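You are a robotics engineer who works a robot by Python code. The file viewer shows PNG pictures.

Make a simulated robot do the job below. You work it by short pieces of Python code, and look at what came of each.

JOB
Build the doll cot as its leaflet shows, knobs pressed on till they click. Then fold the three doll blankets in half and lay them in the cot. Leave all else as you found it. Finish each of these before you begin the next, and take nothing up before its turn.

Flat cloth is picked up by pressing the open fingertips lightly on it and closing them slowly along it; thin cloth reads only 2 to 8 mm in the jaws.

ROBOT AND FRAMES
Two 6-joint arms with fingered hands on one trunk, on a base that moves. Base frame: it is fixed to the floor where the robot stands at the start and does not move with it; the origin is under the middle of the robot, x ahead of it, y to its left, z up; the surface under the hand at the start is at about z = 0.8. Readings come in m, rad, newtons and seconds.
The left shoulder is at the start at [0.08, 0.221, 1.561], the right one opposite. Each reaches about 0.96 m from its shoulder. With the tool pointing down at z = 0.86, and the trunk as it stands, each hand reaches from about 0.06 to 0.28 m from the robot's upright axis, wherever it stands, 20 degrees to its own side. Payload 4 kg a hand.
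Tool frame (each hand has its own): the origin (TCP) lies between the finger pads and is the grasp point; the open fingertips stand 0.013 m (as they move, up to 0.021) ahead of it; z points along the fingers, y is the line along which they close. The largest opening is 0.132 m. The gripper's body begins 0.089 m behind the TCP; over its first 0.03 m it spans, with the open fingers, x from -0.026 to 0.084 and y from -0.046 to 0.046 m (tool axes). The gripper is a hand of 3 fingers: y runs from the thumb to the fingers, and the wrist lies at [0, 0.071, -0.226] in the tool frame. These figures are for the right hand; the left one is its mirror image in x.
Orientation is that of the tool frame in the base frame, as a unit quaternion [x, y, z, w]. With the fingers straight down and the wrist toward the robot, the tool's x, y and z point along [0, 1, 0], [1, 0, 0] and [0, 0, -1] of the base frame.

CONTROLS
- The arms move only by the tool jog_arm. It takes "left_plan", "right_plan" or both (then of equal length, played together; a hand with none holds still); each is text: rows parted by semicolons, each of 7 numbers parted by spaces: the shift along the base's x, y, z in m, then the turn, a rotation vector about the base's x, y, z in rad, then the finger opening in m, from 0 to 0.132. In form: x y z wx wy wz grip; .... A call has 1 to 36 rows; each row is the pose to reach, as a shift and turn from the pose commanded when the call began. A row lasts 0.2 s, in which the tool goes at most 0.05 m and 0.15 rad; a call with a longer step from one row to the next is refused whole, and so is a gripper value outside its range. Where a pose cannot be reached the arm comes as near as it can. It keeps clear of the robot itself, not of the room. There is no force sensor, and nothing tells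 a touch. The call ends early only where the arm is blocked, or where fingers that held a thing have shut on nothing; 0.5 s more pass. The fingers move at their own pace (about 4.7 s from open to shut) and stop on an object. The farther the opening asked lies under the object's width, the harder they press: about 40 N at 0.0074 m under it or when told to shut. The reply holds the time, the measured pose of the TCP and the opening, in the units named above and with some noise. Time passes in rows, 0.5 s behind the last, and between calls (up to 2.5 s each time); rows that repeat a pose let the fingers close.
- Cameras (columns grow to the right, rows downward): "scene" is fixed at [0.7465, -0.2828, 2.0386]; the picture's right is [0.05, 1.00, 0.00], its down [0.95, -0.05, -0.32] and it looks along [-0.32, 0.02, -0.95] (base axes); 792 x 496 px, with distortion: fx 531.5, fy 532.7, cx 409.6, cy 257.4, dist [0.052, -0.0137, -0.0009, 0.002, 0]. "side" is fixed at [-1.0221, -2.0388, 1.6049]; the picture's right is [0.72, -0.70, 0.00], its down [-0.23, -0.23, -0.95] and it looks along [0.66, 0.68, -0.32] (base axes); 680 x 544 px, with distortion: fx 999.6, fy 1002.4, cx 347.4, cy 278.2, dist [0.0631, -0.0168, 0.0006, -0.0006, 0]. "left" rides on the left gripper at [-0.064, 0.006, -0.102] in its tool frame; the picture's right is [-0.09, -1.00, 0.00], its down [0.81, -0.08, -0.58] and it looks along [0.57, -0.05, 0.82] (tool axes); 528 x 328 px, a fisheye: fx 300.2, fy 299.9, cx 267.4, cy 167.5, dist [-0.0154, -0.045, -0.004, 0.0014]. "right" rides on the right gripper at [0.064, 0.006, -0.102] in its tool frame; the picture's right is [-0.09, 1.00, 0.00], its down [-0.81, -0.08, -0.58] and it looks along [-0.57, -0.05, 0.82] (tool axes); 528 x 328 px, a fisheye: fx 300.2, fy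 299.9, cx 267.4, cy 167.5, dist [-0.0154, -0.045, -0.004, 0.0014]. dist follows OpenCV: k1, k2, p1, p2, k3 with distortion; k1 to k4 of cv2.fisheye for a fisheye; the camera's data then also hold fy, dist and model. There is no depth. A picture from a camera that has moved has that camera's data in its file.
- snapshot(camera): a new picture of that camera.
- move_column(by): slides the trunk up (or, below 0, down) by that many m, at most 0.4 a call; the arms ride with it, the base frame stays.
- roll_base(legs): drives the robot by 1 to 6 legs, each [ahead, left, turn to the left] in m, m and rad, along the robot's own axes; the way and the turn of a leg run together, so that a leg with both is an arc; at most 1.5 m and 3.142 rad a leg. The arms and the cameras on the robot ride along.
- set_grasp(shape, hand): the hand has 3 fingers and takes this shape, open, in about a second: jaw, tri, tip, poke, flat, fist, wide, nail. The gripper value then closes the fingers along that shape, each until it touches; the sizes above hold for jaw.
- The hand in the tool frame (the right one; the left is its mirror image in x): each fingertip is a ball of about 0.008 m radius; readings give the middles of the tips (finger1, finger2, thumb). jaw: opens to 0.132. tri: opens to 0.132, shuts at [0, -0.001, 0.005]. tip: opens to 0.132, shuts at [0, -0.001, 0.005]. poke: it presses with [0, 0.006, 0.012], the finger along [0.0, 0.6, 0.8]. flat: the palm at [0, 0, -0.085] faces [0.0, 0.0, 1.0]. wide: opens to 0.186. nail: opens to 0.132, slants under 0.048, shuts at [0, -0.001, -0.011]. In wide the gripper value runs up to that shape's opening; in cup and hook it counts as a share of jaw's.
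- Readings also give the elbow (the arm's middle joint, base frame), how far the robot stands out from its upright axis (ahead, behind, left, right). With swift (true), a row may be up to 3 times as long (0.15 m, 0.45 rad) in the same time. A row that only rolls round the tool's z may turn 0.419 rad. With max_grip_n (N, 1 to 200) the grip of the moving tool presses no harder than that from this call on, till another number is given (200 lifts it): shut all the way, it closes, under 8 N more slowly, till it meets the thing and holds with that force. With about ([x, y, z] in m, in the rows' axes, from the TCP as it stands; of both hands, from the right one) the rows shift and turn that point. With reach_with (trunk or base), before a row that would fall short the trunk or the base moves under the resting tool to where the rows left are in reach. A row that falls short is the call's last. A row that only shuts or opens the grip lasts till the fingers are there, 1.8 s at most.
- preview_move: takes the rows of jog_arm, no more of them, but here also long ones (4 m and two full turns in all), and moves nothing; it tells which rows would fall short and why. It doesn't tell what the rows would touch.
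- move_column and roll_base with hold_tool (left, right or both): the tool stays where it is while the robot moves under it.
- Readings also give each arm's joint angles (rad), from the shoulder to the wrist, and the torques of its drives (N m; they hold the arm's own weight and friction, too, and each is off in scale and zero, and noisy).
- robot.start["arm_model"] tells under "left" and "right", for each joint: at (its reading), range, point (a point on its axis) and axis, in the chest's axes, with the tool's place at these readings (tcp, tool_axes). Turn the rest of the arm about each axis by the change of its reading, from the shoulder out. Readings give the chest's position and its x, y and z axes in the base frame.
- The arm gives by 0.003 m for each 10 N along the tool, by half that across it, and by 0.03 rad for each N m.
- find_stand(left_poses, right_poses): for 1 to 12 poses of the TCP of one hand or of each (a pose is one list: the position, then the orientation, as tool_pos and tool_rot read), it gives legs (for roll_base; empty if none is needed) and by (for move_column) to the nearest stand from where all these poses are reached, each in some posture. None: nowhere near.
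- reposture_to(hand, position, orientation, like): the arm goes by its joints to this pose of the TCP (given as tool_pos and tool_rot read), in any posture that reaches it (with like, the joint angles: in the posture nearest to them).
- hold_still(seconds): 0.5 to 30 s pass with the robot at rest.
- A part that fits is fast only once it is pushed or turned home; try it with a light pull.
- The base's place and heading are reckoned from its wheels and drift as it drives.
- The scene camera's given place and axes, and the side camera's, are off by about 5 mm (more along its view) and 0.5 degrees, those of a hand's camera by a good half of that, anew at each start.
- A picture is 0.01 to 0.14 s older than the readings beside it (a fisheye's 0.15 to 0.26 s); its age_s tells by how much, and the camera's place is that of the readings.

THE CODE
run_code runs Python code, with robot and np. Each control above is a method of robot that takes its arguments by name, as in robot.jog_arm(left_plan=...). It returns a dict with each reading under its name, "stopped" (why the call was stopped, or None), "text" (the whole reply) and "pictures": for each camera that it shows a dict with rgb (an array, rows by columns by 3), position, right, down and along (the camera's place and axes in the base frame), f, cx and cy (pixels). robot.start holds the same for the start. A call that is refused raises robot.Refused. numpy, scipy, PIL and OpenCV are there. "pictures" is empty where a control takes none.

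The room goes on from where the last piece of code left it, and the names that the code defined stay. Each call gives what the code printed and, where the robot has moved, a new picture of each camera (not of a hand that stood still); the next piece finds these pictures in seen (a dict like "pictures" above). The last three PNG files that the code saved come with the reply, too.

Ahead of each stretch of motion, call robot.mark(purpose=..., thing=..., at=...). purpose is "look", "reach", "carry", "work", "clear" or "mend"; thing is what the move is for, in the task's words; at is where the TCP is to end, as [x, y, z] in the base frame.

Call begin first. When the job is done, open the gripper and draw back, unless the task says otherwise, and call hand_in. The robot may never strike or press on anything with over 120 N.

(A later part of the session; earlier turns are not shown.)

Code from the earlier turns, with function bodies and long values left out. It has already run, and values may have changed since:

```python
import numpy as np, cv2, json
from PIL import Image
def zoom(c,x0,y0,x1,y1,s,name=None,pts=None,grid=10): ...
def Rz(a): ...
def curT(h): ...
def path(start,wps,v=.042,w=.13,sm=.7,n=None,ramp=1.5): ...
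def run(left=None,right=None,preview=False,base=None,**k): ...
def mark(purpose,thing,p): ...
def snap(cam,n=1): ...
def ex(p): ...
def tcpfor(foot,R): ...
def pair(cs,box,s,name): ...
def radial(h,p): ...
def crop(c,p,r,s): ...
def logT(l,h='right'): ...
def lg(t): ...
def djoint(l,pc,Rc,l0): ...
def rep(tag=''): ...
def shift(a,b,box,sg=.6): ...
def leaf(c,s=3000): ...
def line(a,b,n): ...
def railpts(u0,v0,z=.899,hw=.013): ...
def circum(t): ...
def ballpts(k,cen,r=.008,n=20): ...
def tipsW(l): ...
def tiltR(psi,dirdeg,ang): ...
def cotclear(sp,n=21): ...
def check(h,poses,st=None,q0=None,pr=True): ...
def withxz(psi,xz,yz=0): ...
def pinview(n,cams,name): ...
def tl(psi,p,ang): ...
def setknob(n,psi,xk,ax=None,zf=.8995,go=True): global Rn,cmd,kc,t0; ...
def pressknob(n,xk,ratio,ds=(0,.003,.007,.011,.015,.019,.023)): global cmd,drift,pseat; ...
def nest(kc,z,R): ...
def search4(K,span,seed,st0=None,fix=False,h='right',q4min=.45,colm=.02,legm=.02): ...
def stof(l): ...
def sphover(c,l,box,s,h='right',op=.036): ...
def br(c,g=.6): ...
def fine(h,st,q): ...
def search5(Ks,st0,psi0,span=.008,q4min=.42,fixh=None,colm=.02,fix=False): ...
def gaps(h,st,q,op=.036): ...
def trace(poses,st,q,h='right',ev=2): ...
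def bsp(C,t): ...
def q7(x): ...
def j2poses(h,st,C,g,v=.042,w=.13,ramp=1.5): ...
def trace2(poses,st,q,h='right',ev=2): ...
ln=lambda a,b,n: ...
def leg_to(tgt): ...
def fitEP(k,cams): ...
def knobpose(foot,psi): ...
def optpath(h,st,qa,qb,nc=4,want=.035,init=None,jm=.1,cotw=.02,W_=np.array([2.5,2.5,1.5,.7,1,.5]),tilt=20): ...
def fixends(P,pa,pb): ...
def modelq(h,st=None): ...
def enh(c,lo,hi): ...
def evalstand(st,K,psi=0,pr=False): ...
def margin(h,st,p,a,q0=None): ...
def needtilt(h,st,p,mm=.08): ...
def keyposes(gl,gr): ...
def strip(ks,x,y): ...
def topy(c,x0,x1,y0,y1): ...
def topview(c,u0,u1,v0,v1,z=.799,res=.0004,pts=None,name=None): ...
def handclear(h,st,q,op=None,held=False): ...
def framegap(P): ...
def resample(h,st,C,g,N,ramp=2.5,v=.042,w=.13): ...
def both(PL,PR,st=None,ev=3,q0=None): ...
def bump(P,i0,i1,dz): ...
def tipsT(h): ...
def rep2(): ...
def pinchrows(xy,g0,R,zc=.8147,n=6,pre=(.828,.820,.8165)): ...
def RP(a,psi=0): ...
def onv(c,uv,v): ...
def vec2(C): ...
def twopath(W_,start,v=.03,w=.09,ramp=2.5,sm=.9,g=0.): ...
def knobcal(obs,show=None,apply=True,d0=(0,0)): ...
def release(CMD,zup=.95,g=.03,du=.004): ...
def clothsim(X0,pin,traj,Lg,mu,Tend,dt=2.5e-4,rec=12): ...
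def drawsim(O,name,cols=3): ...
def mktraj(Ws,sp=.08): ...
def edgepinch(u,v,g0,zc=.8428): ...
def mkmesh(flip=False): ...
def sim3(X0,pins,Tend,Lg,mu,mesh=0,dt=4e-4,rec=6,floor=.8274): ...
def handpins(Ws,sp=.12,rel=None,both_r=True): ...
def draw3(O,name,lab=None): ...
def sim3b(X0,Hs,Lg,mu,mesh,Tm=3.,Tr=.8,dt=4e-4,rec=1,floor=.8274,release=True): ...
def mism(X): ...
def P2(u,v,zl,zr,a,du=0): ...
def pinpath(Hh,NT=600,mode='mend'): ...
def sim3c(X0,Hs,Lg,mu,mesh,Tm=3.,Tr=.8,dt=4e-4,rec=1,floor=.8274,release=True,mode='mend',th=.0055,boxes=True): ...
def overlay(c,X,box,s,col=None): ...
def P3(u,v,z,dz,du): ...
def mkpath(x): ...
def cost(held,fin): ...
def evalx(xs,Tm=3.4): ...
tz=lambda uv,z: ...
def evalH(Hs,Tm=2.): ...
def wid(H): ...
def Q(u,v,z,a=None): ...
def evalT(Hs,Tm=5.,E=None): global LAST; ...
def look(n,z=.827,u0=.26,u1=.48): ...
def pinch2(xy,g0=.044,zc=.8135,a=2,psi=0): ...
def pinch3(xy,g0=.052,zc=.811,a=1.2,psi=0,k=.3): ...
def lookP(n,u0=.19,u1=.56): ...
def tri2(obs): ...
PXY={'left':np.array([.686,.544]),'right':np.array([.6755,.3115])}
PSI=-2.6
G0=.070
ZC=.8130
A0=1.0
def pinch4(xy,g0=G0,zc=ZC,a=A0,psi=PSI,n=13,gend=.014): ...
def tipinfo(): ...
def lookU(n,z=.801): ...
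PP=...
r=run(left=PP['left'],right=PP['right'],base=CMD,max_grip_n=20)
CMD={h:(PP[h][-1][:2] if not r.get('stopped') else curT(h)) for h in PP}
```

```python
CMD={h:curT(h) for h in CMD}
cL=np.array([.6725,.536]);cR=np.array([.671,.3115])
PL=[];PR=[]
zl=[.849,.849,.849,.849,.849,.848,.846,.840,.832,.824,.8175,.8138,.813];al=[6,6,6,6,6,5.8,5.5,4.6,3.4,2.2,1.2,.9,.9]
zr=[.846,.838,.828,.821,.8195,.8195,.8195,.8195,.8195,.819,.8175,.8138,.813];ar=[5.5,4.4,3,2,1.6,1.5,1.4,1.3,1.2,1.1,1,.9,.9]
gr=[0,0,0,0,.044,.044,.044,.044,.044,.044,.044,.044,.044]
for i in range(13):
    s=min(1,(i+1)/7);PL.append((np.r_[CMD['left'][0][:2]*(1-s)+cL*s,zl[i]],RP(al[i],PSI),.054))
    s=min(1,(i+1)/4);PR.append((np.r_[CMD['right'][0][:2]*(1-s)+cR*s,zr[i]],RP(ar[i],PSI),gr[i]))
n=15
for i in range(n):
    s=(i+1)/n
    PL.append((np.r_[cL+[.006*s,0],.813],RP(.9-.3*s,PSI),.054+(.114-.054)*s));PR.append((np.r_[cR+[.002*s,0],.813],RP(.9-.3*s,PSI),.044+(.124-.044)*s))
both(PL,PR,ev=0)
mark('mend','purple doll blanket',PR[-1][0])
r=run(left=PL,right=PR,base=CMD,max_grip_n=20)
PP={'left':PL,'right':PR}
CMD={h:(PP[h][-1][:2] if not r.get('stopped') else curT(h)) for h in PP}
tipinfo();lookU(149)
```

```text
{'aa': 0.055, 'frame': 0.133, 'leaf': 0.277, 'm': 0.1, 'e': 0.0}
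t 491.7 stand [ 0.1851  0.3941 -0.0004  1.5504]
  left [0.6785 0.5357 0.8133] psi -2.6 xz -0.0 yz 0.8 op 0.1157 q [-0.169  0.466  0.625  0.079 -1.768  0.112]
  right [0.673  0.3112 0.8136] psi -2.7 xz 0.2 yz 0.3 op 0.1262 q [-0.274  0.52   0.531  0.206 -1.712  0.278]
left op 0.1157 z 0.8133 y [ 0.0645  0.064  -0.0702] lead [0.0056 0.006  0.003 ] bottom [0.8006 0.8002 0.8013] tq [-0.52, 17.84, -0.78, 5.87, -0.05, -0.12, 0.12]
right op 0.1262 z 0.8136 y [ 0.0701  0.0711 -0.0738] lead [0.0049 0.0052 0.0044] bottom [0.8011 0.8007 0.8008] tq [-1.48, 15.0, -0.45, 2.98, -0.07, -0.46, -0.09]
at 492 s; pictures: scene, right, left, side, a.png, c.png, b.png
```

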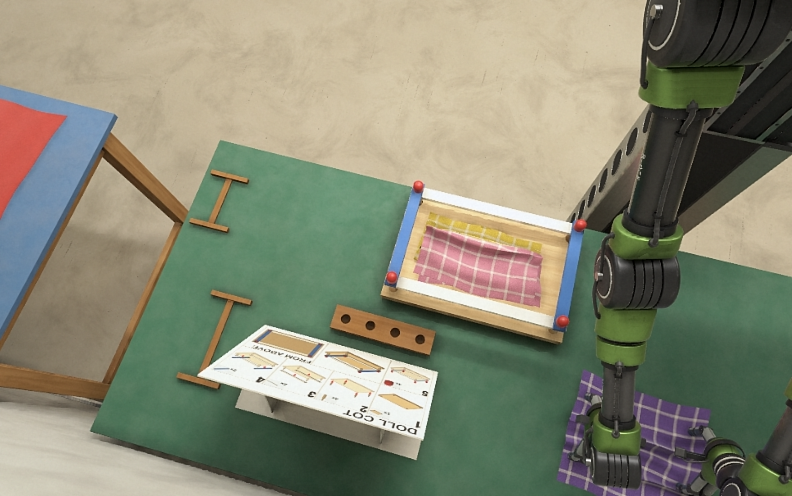

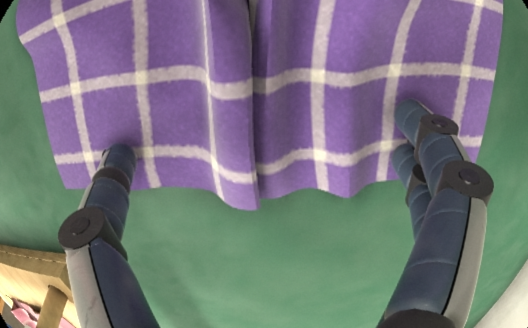

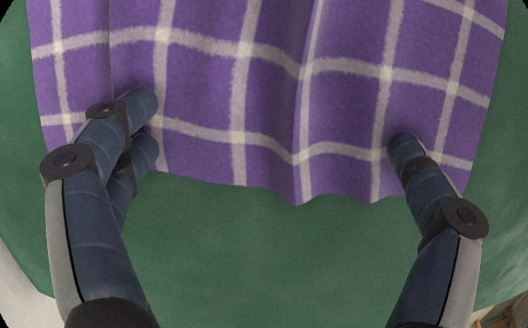

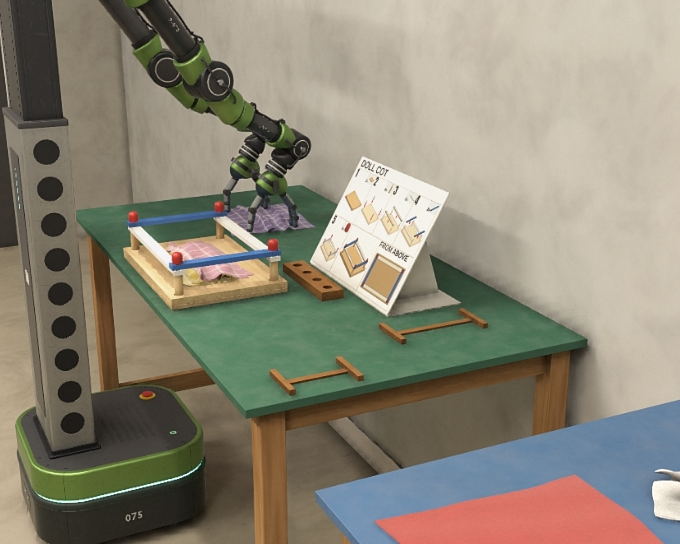

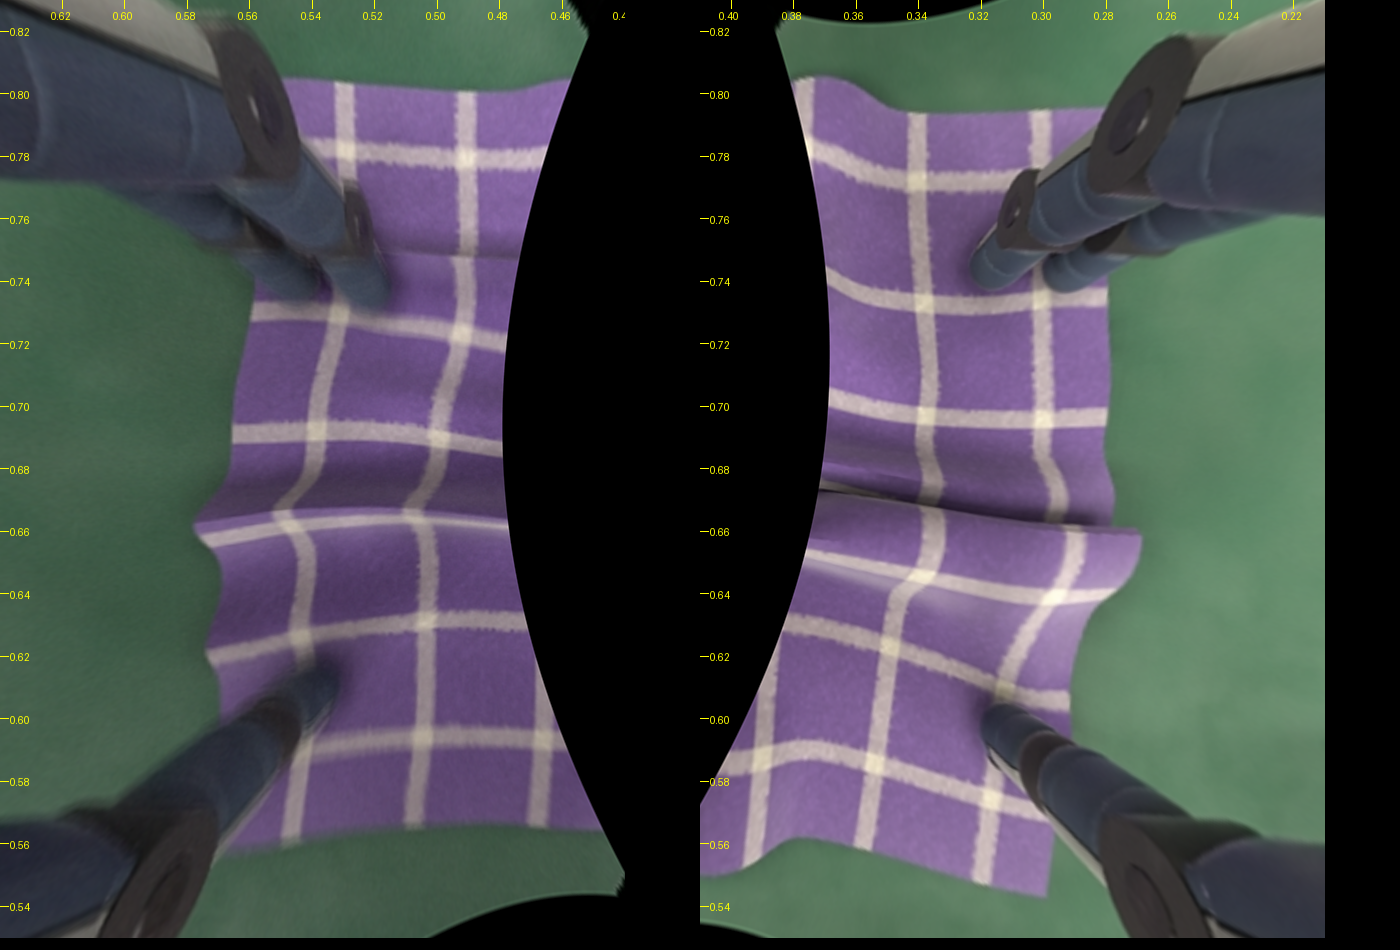

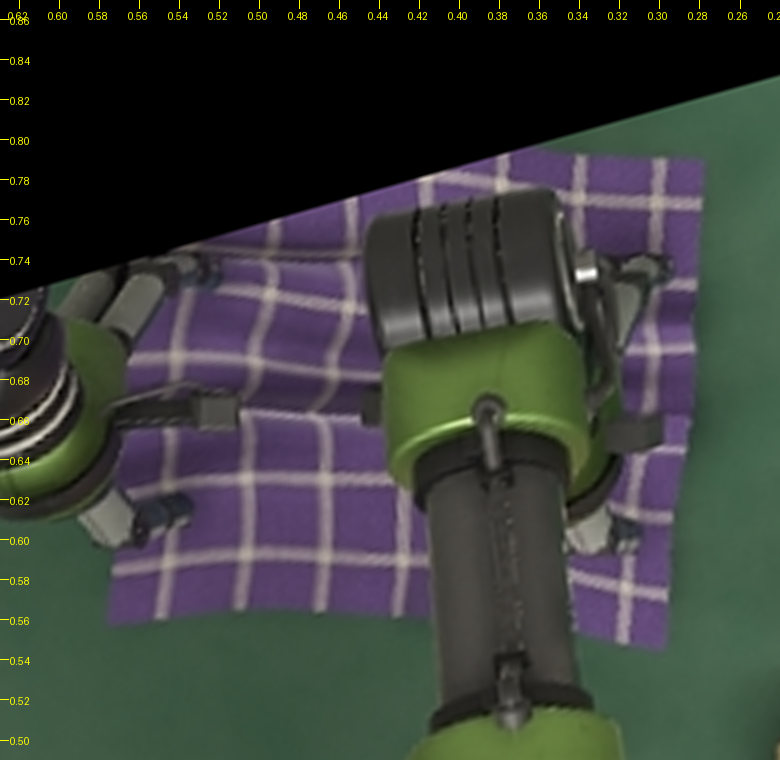

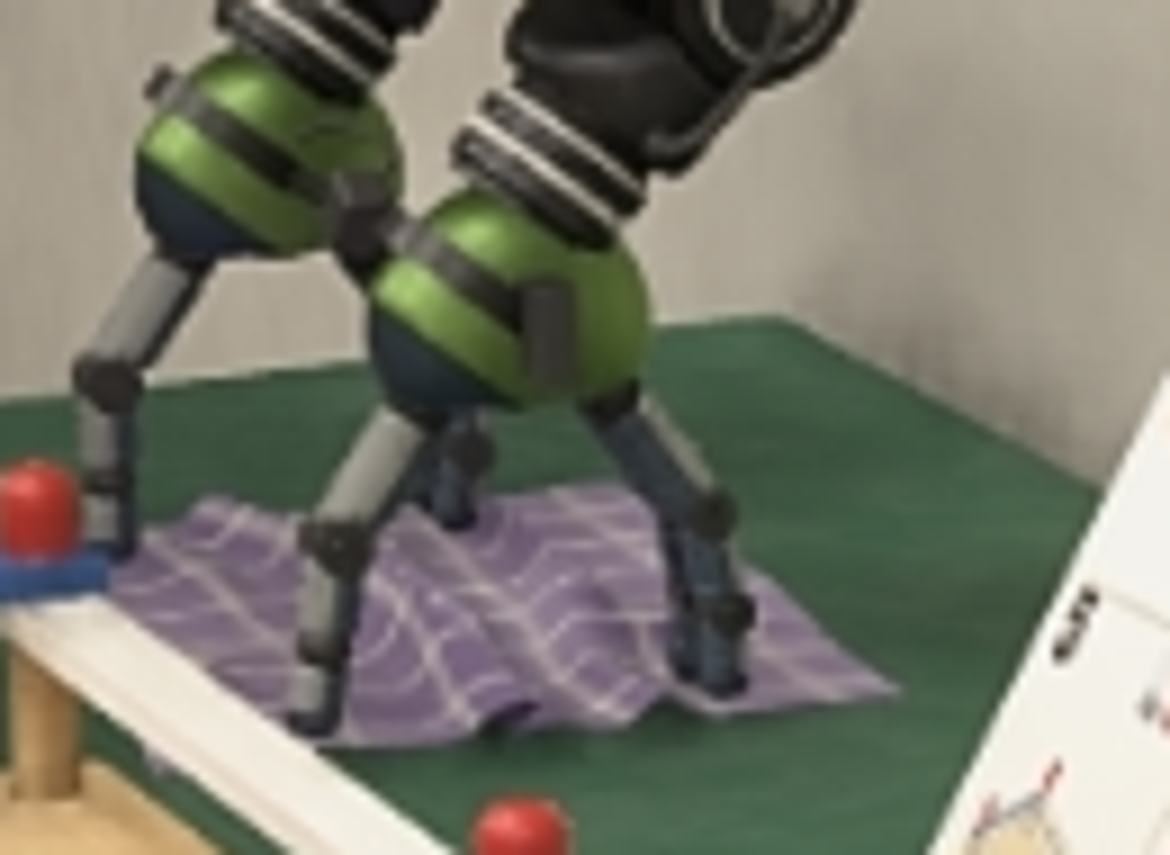

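```python
def thumbpose(h,xy,zb,a,g,psi=PSI):
    R=RP(a,psi);t=np.array([0,-(g/2+.0088),.004]);return (np.r_[xy,zb+.008]-R@t,R,g)
PP={};dirn=np.array([np.cos(np.radians(PSI)),np.sin(np.radians(PSI))])
for h,g,D in(('left',.114,.058),('right',.124,.066)):
    p,R=CMD[h];t0=(p+R@np.array([0,-(g/2+.0088),.004]));print(h,t0)
    P=[thumbpose(h,t0[:2],.7998,3,g),thumbpose(h,t0[:2],.7992,5,g)]
    for s in np.cumsum([.5,1,1,1,1,1,1,1,1,.5])/9: P.append(thumbpose(h,t0[:2]-dirn*D*s,.7992,5,g))
    PP[h]=P
both(PP['left'],PP['right'],ev=4)
mark('mend','purple doll blanket',PP['right'][-1][0])
r=run(left=PP['left'],right=PP['right'],base=CMD,max_grip_n=20)
CMD={h:(PP[h][-1][:2] if not r.get('stopped') else curT(h)) for h in PP}
def lookU(n,z=.801,u0=.47,u1=.81):
    G=globals();R_=G['R%d'%n]=snap('right',4);L_=G['L%d'%n]=snap('left',4);D_=G['D%d'%n]=snap('scene',8);S_=G['S%d'%n]=snap('side',10)
    im=Image.new('RGB',(1300,1000));im.paste(topview(L_,u0,u1,.42,.63,z=z,res=.00034),(0,0));im.paste(topview(R_,u0,u1,.22,.43,z=z,res=.00034),(650,0));im.save('a.png')
    topview(D_,.45,.85,.24,.63,z=z,res=.0005,name='c.png');zoom(S_,200,150,330,245,9,'b.png',grid=0)
tipinfo();lookU(150)
```

```text
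left [0.6128 0.539  0.8083]
right [0.6023 0.3147 0.8083]
 0 | [0.678 0.536 0.815] psi -2.6 xz 0.0 yz 3.0 m0.24 q4 0.69 fr 0.287 | [0.673 0.312 0.815] psi -2.6 xz 0.0 yz 3.0 m0.28 q4 0.64 fr 0.132 aa 0.055
 4 | [0.662 0.537 0.817] psi -2.6 xz 0.0 yz 5.0 m0.20 q4 0.88 fr 0.277 | [0.654 0.312 0.817] psi -2.6 xz 0.0 yz 5.0 m0.24 q4 0.85 fr 0.117 aa 0.055
 8 | [0.636 0.538 0.817] psi -2.6 xz 0.0 yz 5.0 m0.16 q4 1.01 fr 0.264 | [0.625 0.314 0.817] psi -2.6 xz 0.0 yz 5.0 m0.19 q4 1.00 fr 0.099 aa 0.055
11 | [0.62  0.539 0.817] psi -2.6 xz 0.0 yz 5.0 m0.14 q4 1.08 fr 0.257 | [0.606 0.315 0.817] psi -2.6 xz 0.0 yz 5.0 m0.18 q4 1.08 fr 0.090 aa 0.055
{'aa': 0.055, 'frame': 0.09, 'leaf': 0.277, 'm': 0.141, 'e': 0.0}
t 495.4 stand [ 0.1852  0.394  -0.0005  1.5504]
  left [0.6213 0.5384 0.8185] psi -2.6 xz -0.1 yz 5.0 op 0.1136 q [-0.188  0.166  1.107  0.087 -1.876  0.145]
  right [0.6073 0.3141 0.819 ] psi -2.5 xz -0.1 yz 4.6 op 0.1255 q [-0.339  0.18   1.091  0.225 -1.845  0.382]
left op 0.1136 z 0.8185 y [ 0.0641  0.065  -0.0666] lead [0.0058 0.0047 0.0034] bottom [0.8103 0.8114 0.8014] tq [-0.36, 8.43, -0.7, 5.93, 0.09, -0.77, 0.07]
right op 0.1255 z 0.819 y [ 0.0701  0.0711 -0.0718] lead [0.0049 0.0052 0.0046] bottom [0.8118 0.8116 0.8006] tq [-2.15, 9.85, -0.53, 3.71, 0.29, -0.54, -0.08]
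at 495 s; pictures: scene, right, left, side, a.png, c.png, b.png
```

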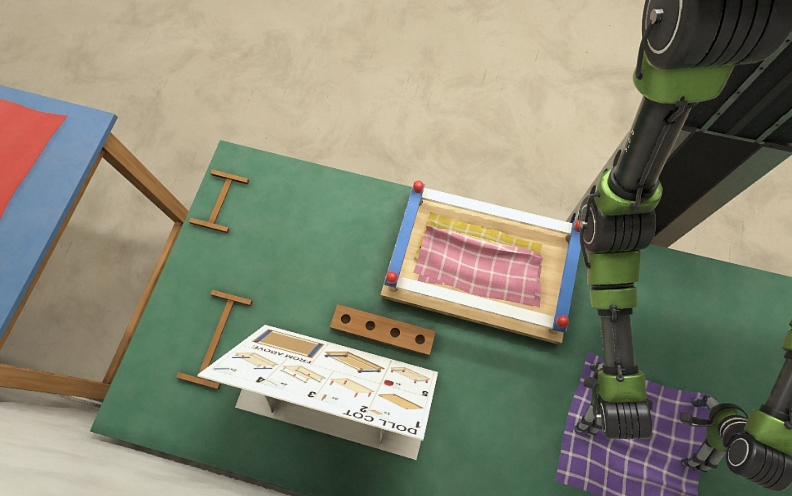

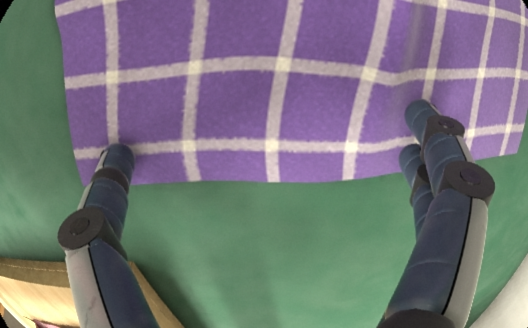

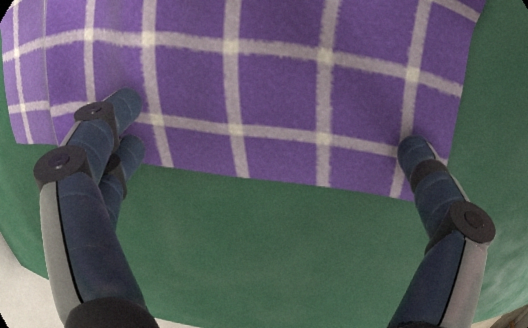

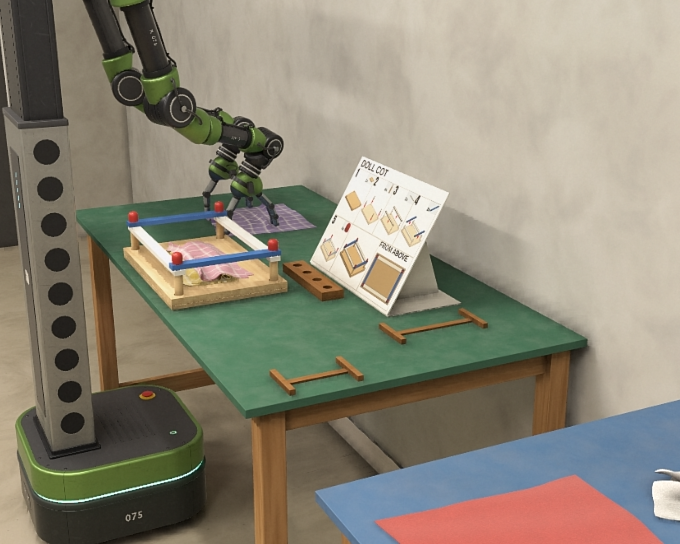

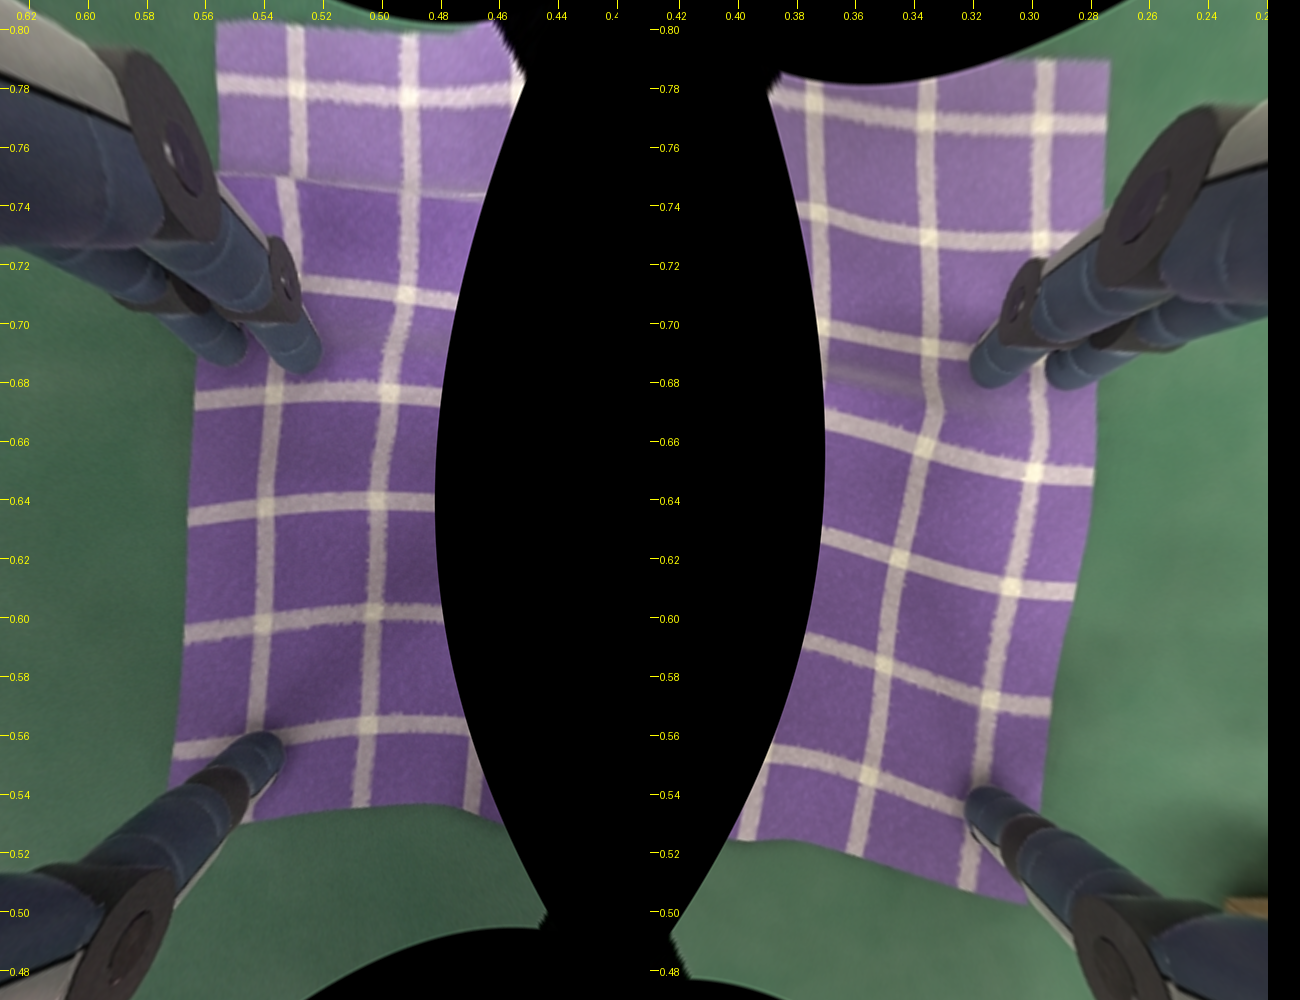

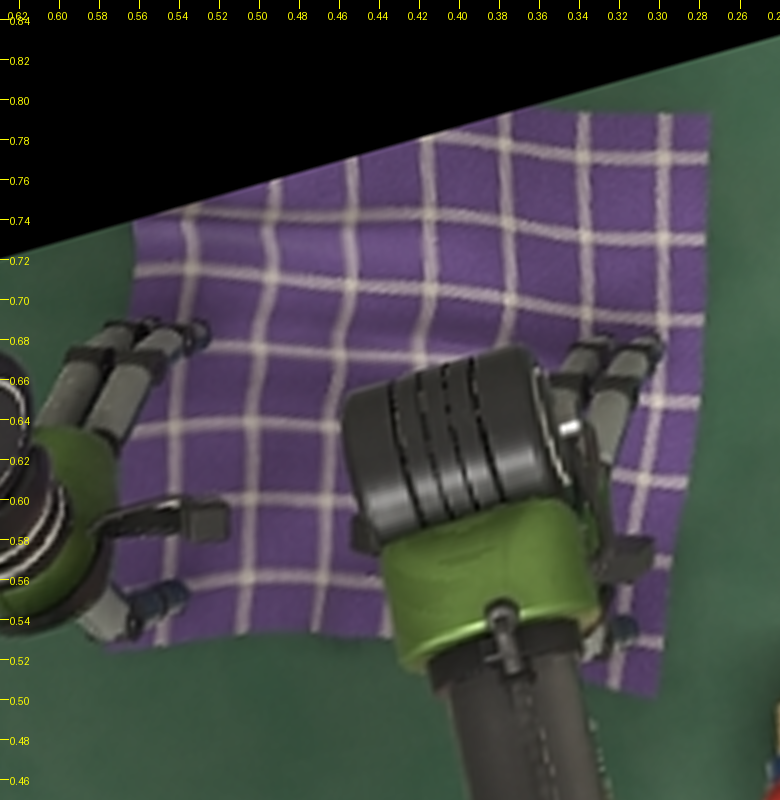

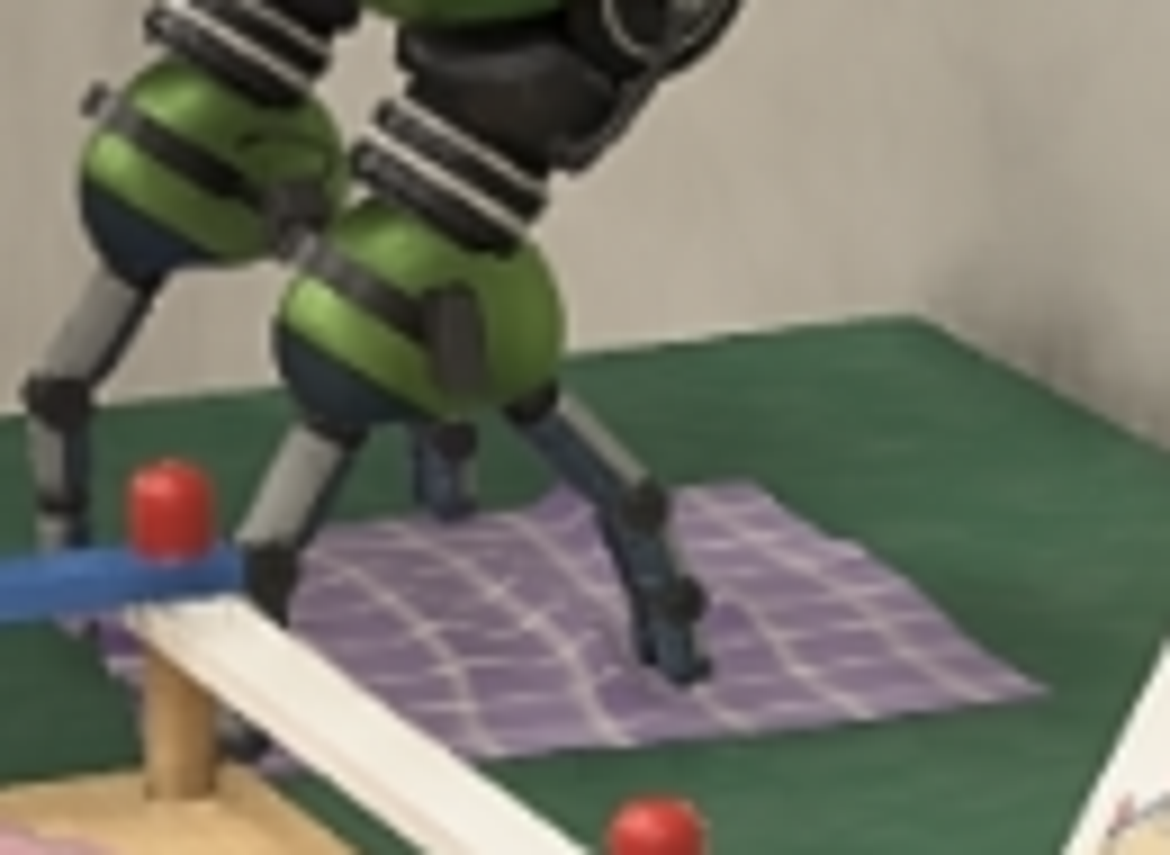

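```python
PXY={'left':np.array([.682,.537]),'right':np.array([.655,.3105])};PS={'left':-2.5,'right':-6.5}
G0=.055;ZC=.8126;PP={}
for h,g in(('left',.114),('right',.124)):
    xy=PXY[h];p0,R0=CMD[h];n=12
    P=path((p0,R0,g),[(p0+[.003,0,.012],RP(5,PSI),G0),(np.r_[xy-[.008,0],.829],RP(2.5,PS[h]),G0),(np.r_[xy,.822],RP(1.4,PS[h]),G0)],n=n,ramp=1.,v=.008,sm=.8)
    P=[(p,R,g if i==0 else G0) for i,(p,R,_) in enumerate(P)]
    P+=[(np.r_[xy,z],RP(1.3,PS[h]),G0) for z in(.8175,ZC+.0008,ZC)]
    m=10
    P+=[(np.r_[xy,ZC],RP(1.3+.9*(i+1)/m,PS[h]),gg) for i,gg in enumerate(np.linspace(G0,.014,m+1)[1:])]
    PP[h]=P+[(np.r_[xy,ZC+dz],RP(2.2,PS[h]),0.) for dz in(.0003,.001,.0016,.002)]
both(PP['left'],PP['right'],ev=2)
```

```text
0 | [0.621 0.539 0.82 ] psi -2.6 xz -0.0 yz 5.0 m0.13 q4 1.09 fr 0.258 | [0.607 0.315 0.82 ] psi -2.6 xz 0.0 yz 5.0 m0.17 q4 1.09 fr 0.090 aa 0.055
 2 | [0.628 0.538 0.828] psi -2.6 xz -0.0 yz 4.7 m0.11 q4 1.10 fr 0.263 | [0.612 0.314 0.827] psi -2.9 xz 0.0 yz 4.8 m0.14 q4 1.10 fr 0.099 aa 0.055
 4 | [0.641 0.538 0.829] psi -2.6 xz -0.0 yz 4.1 m0.11 q4 1.03 fr 0.269 | [0.622 0.313 0.829] psi -3.9 xz 0.0 yz 4.2 m0.14 q4 1.06 fr 0.105 aa 0.056
 6 | [0.654 0.538 0.829] psi -2.5 xz -0.0 yz 3.5 m0.13 q4 0.95 fr 0.276 | [0.633 0.312 0.829] psi -5.0 xz 0.0 yz 3.4 m0.15 q4 1.00 fr 0.113 aa 0.057
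 8 | [0.668 0.537 0.829] psi -2.5 xz -0.0 yz 2.8 m0.15 q4 0.86 fr 0.284 | [0.644 0.311 0.828] psi -6.0 xz 0.0 yz 2.7 m0.17 q4 0.92 fr 0.121 aa 0.058
10 | [0.679 0.537 0.824] psi -2.5 xz -0.0 yz 1.7 m0.20 q4 0.71 fr 0.291 | [0.653 0.311 0.824] psi -6.5 xz 0.0 yz 1.7 m0.20 q4 0.82 fr 0.129 aa 0.059
12 | [0.682 0.537 0.818] psi -2.5 xz 0.0 yz 1.3 m0.24 q4 0.61 fr 0.292 | [0.655 0.31  0.818] psi -6.5 xz 0.0 yz 1.3 m0.23 q4 0.74 fr 0.131 aa 0.059
14 | [0.682 0.537 0.813] psi -2.5 xz 0.0 yz 1.3 m0.28 q4 0.56 fr 0.292 | [0.655 0.31  0.813] psi -6.5 xz 0.0 yz 1.3 m0.25 q4 0.71 fr 0.131 aa 0.059
16 | [0.682 0.537 0.813] psi -2.5 xz 0.0 yz 1.5 m0.27 q4 0.57 fr 0.292 | [0.655 0.31  0.813] psi -6.5 xz 0.0 yz 1.5 m0.25 q4 0.71 fr 0.132 aa 0.059
18 | [0.682 0.537 0.813] psi -2.5 xz 0.0 yz 1.7 m0.27 q4 0.58 fr 0.291 | [0.655 0.31  0.813] psi -6.5 xz 0.0 yz 1.7 m0.25 q4 0.72 fr 0.133 aa 0.059
20 | [0.682 0.537 0.813] psi -2.5 xz 0.0 yz 1.8 m0.27 q4 0.59 fr 0.291 | [0.655 0.31  0.813] psi -6.5 xz 0.0 yz 1.8 m0.25 q4 0.73 fr 0.134 aa 0.059
22 | [0.682 0.537 0.813] psi -2.5 xz 0.0 yz 2.0 m0.27 q4 0.59 fr 0.291 | [0.655 0.31  0.813] psi -6.5 xz 0.0 yz 2.0 m0.25 q4 0.73 fr 0.135 aa 0.059
24 | [0.682 0.537 0.813] psi -2.5 xz 0.0 yz 2.2 m0.27 q4 0.60 fr 0.291 | [0.655 0.31  0.813] psi -6.5 xz 0.0 yz 2.2 m0.26 q4 0.74 fr 0.136 aa 0.059
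26 | [0.682 0.537 0.814] psi -2.5 xz 0.0 yz 2.2 m0.26 q4 0.61 fr 0.291 | [0.655 0.31  0.814] psi -6.5 xz 0.0 yz 2.2 m0.25 q4 0.75 fr 0.138 aa 0.059
28 | [0.682 0.537 0.815] psi -2.5 xz 0.0 yz 2.2 m0.26 q4 0.62 fr 0.291 | [0.655 0.31  0.815] psi -6.5 xz 0.0 yz 2.2 m0.25 q4 0.75 fr 0.138 aa 0.059
{'aa': 0.055, 'frame': 0.09, 'leaf': 0.274, 'm': 0.106, 'e': 0.0}
at 495 s; pictures: none, as the robot has not moved
```

```python
mark('reach','purple doll blanket',PP['right'][-1][0])
r=run(left=PP['left'],right=PP['right'],base=CMD,max_grip_n=20)
CMD={h:(PP[h][-1][:2] if not r.get('stopped') else curT(h)) for h in PP}
tipinfo();lookU(151,u0=.49,u1=.83)
```

```text
t 502.0 stand [ 0.1859  0.3941 -0.0005  1.5504]
  left [0.6824 0.5372 0.8146] psi -2.6 xz -0.1 yz 2.4 op 0.0088 q [-0.166  0.438  0.684  0.077 -1.772  0.11 ]
  right [0.6552 0.3108 0.814 ] psi -6.5 xz 0.1 yz 2.0 op 0.0063 q [-0.279  0.379  0.777  0.243 -1.773  0.363]
left op 0.0088 z 0.8146 y [ 0.0074  0.0082 -0.0044] lead [ 0.0034  0.0031 -0.0002] bottom [0.8035 0.8038 0.8066] tq [-0.22, 16.87, -1.23, 7.19, 0.0, -0.58, 0.1]
right op 0.0063 z 0.814 y [ 0.0082  0.0083 -0.0055] lead [0.0024 0.0043 0.0007] bottom [0.8039 0.802  0.8051] tq [-0.84, 14.59, -0.3, 5.01, -0.05, -0.65, -0.07]
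at 502 s; pictures: scene, right, left, side, a.png, c.png, b.png
```

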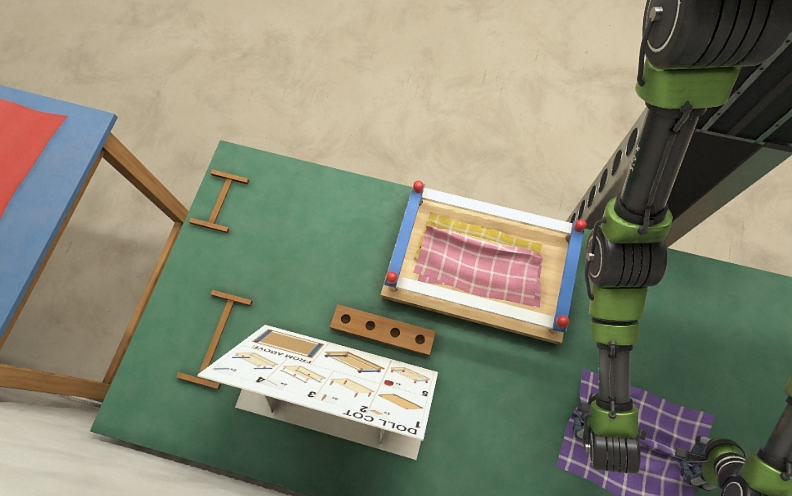

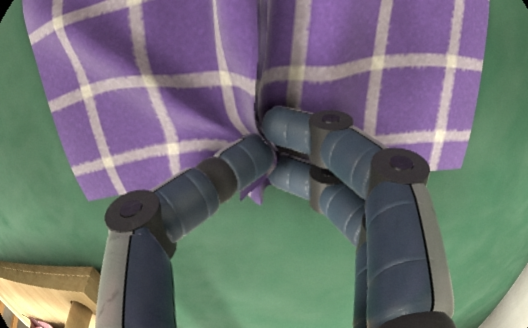

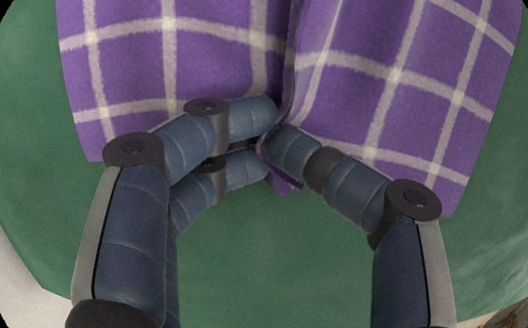

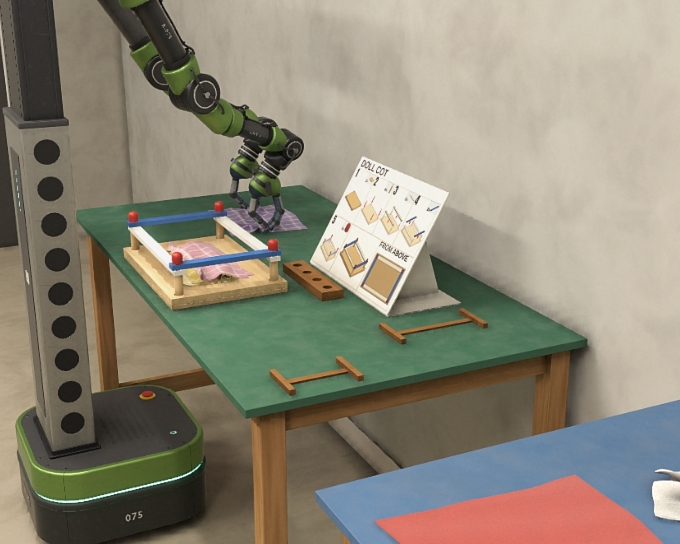

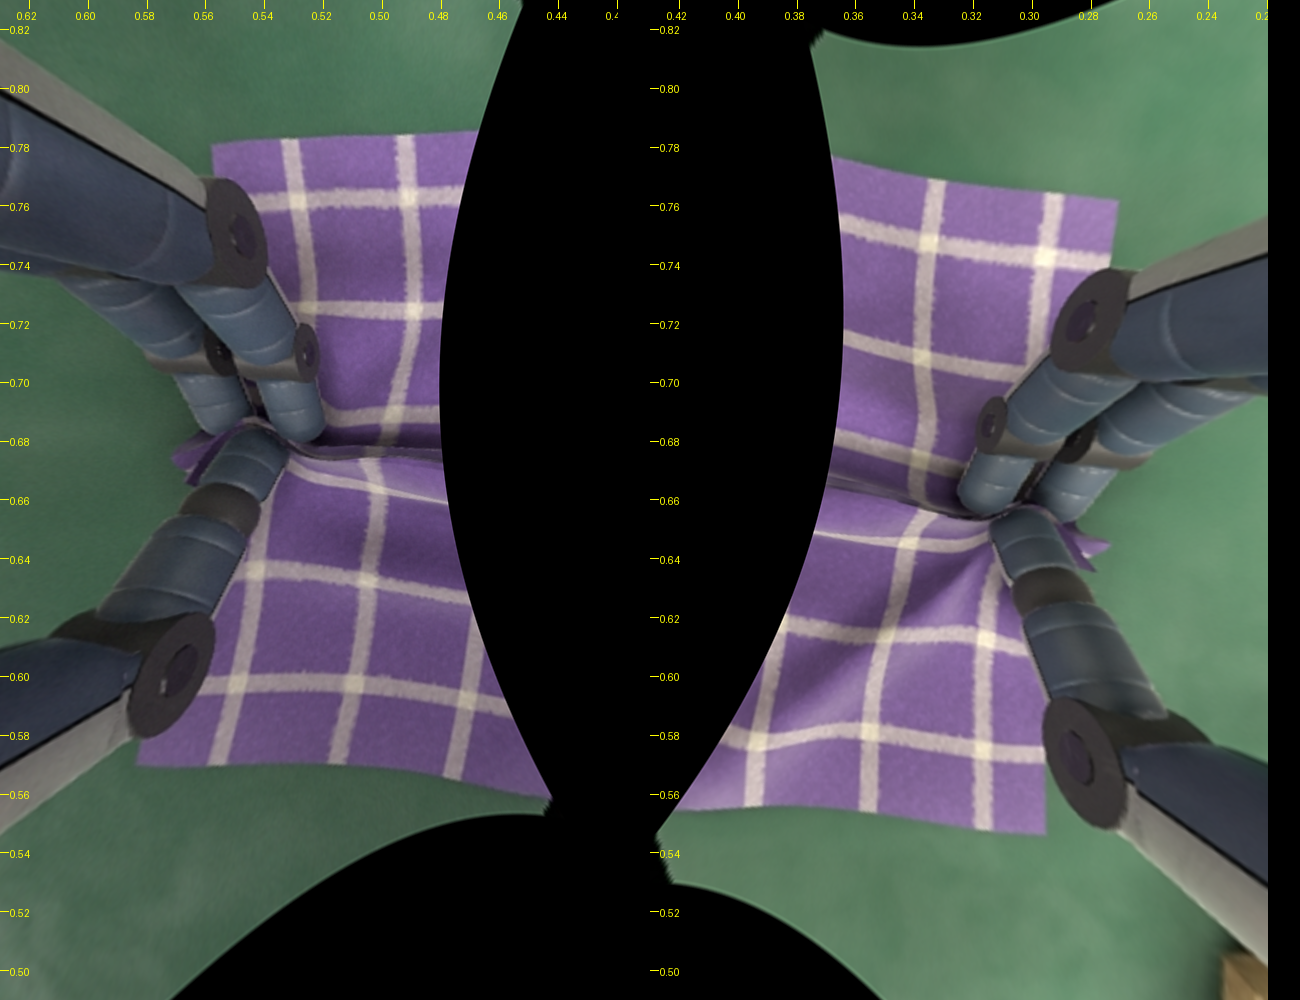

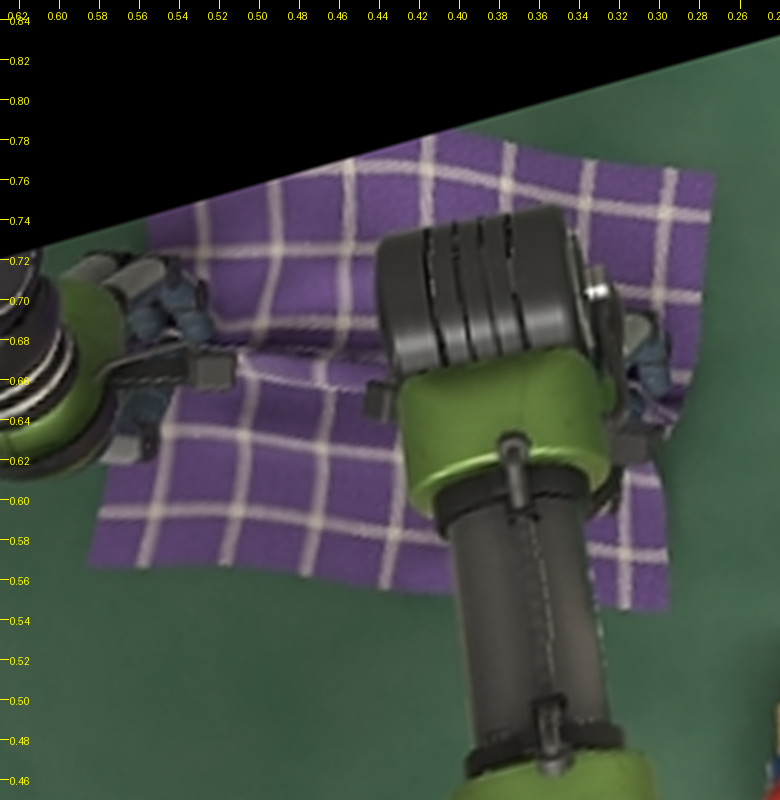

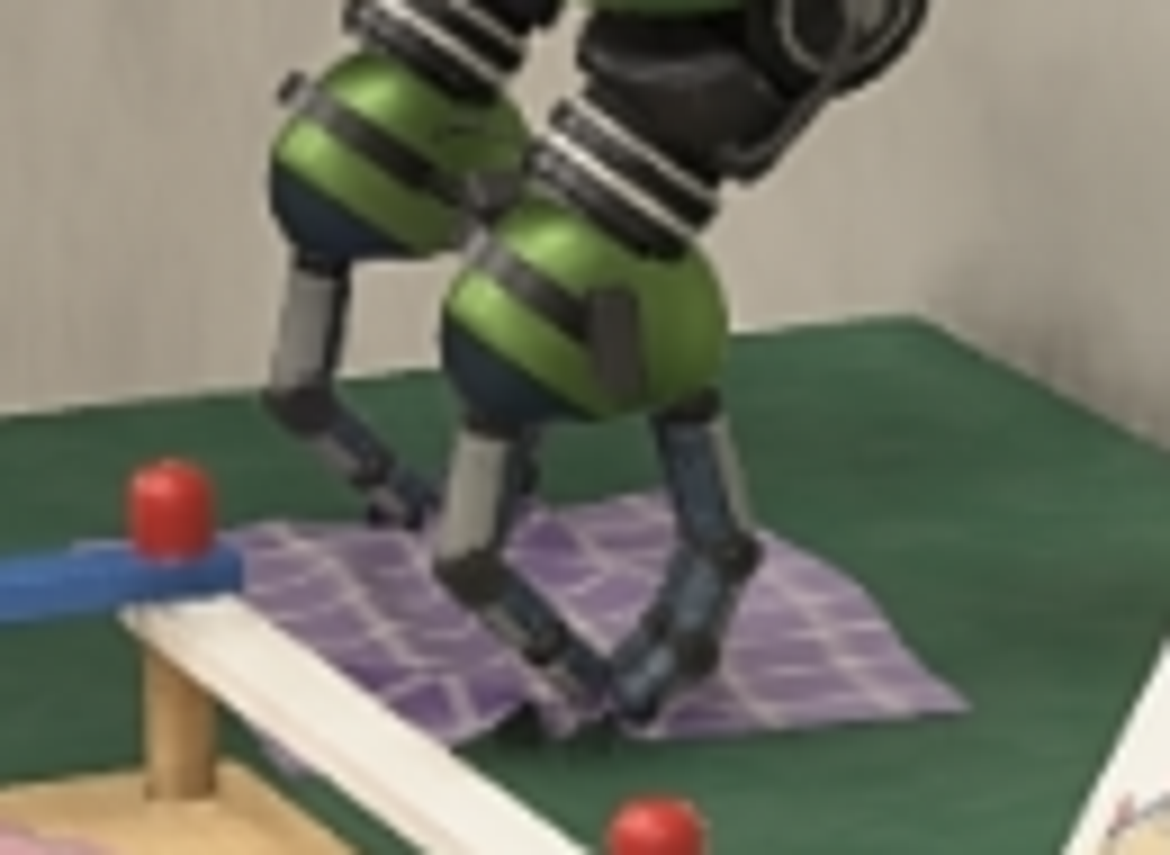

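```python
x=vec2(CMD); print(x)
rows=[(.667,.4235,.85,.85,8,.1135,.012,-4.5),(.664,.423,.90,.90,19,.114,.008,-3),(.655,.42,.945,.945,27,.1145,.003,-1),(.625,.412,.995,.995,35,.115,0,0),(.585,.402,1.035,1.035,42,.115,0,0)]
PP=twopath(rows,CMD,v=.024,w=.09,ramp=2.,sm=.7)
# ease each hand's own heading into the common one
for h in PP:
    p0,R0=CMD[h];d0=PS[h]-x[7];n=len(PP[h])
    PP[h]=[(p,Rz(np.radians(d0*max(0,1-(i+1)/6)))@R,g) for i,(p,R,g) in enumerate(PP[h])]
both(PP['left'],PP['right'],ev=1)
run(left=PP['left'],right=PP['right'],preview=True,base=CMD)
```

```text
[ 0.6685  0.4238  0.8146  0.8146  2.2     0.1133  0.0135 -2.5   ]
 0 | [0.682 0.537 0.82 ] psi -2.8 xz 0.0 yz 3.1 m0.22 q4 0.72 fr 0.290 | [0.655 0.31  0.82 ] psi -6.1 xz 0.0 yz 3.1 m0.22 q4 0.83 fr 0.136 aa 0.058
 1 | [0.68  0.537 0.837] psi -3.6 xz 0.0 yz 6.0 m0.15 q4 0.93 fr 0.288 | [0.655 0.31  0.837] psi -6.3 xz 0.0 yz 6.0 m0.17 q4 1.00 fr 0.135 aa 0.058
 2 | [0.677 0.537 0.86 ] psi -4.0 xz 0.0 yz 10.3 m0.11 q4 1.15 fr 0.285 | [0.655 0.31  0.86 ] psi -6.0 xz 0.0 yz 10.3 m0.14 q4 1.19 fr 0.132 aa 0.058
 3 | [0.674 0.537 0.882] psi -3.5 xz 0.0 yz 14.9 m0.09 q4 1.33 fr 0.283 | [0.656 0.309 0.882] psi -4.9 xz 0.0 yz 14.9 m0.12 q4 1.35 fr 0.130 aa 0.058
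 4 | [0.67  0.537 0.904] psi -2.8 xz 0.0 yz 19.5 m0.09 q4 1.49 fr 0.281 | [0.655 0.308 0.904] psi -3.4 xz 0.0 yz 19.5 m0.11 q4 1.49 fr 0.130 aa 0.058
 5 | [0.664 0.535 0.926] psi -1.9 xz 0.0 yz 23.6 m0.09 q4 1.63 fr 0.280 | [0.653 0.307 0.926] psi -1.9 xz 0.0 yz 23.6 m0.11 q4 1.61 fr 0.127 aa 0.059
 6 | [0.655 0.534 0.947] psi -1.1 xz 0.0 yz 27.2 m0.09 q4 1.75 fr 0.279 | [0.649 0.305 0.947] psi -1.1 xz 0.0 yz 27.2 m0.11 q4 1.73 fr 0.126 aa 0.059
 7 | [0.643 0.531 0.967] psi -0.6 xz 0.0 yz 30.5 m0.10 q4 1.86 fr 0.278 | [0.64  0.302 0.967] psi -0.6 xz 0.0 yz 30.5 m0.11 q4 1.83 fr 0.123 aa 0.059
 8 | [0.63  0.528 0.986] psi -0.2 xz 0.0 yz 33.5 m0.11 q4 1.96 fr 0.278 | [0.629 0.298 0.986] psi -0.2 xz 0.0 yz 33.5 m0.11 q4 1.94 fr 0.122 aa 0.060
 9 | [0.616 0.525 1.003] psi -0.0 xz 0.0 yz 36.5 m0.12 q4 2.06 fr 0.278 | [0.616 0.295 1.003] psi -0.0 xz 0.0 yz 36.5 m0.12 q4 2.03 fr 0.122 aa 0.060
10 | [0.601 0.521 1.019] psi -0.0 xz 0.0 yz 39.2 m0.14 q4 2.14 fr 0.279 | [0.601 0.291 1.019] psi -0.0 xz 0.0 yz 39.2 m0.14 q4 2.12 fr 0.123 aa 0.060
11 | [0.589 0.518 1.031] psi -0.0 xz 0.0 yz 41.3 m0.16 q4 2.20 fr 0.281 | [0.589 0.288 1.031] psi -0.0 xz 0.0 yz 41.3 m0.16 q4 2.19 fr 0.126 aa 0.060
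12 | [0.585 0.517 1.035] psi 0.0 xz 0.0 yz 42.0 m0.17 q4 2.22 fr 0.281 | [0.585 0.287 1.035] psi 0.0 xz 0.0 yz 42.0 m0.17 q4 2.21 fr 0.127 aa 0.060
{'aa': 0.058, 'frame': 0.122, 'leaf': 0.277, 'm': 0.086, 'e': 0.0}
every row is in reach
at 502 s; pictures: scene, side
```

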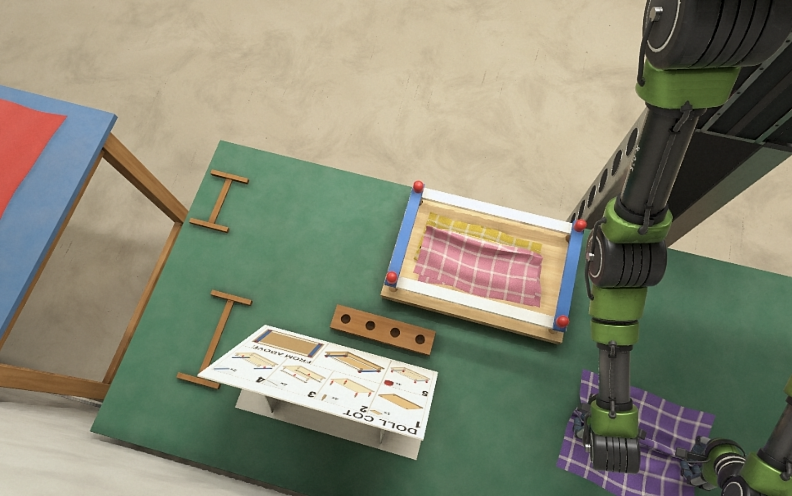

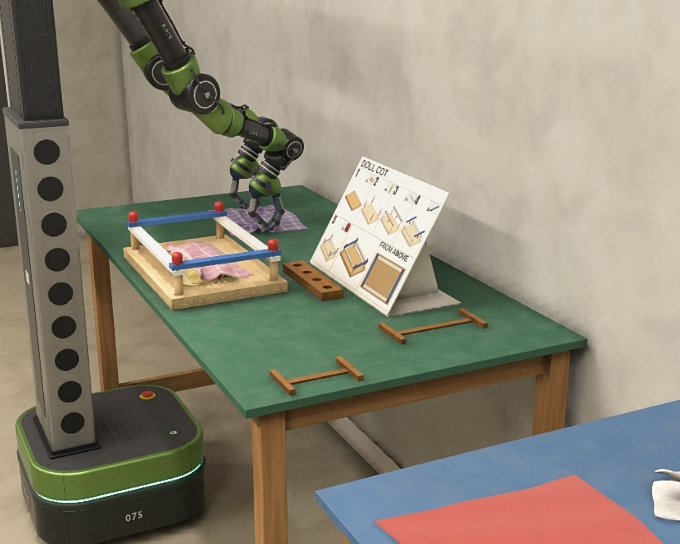

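```python
Lz=snap('left',12);Rz_=snap('right',12)
def bright(c,g=.6):
    return (255*(c['rgb']/255.)**g).astype(np.uint8)
im=Image.new('RGB',(1400,1100));im.paste(zoom(bright(Lz),230,0,370,220,5,grid=0),(0,0));im.paste(zoom(bright(Rz_),180,0,320,220,5,grid=0),(700,0));im.save('a.png')
Sz=snap('side',24);zoom(bright(Sz,.7),235,205,295,240,22,'b.png',grid=0)
```

```text
at 502 s; pictures: a.png, b.png
```

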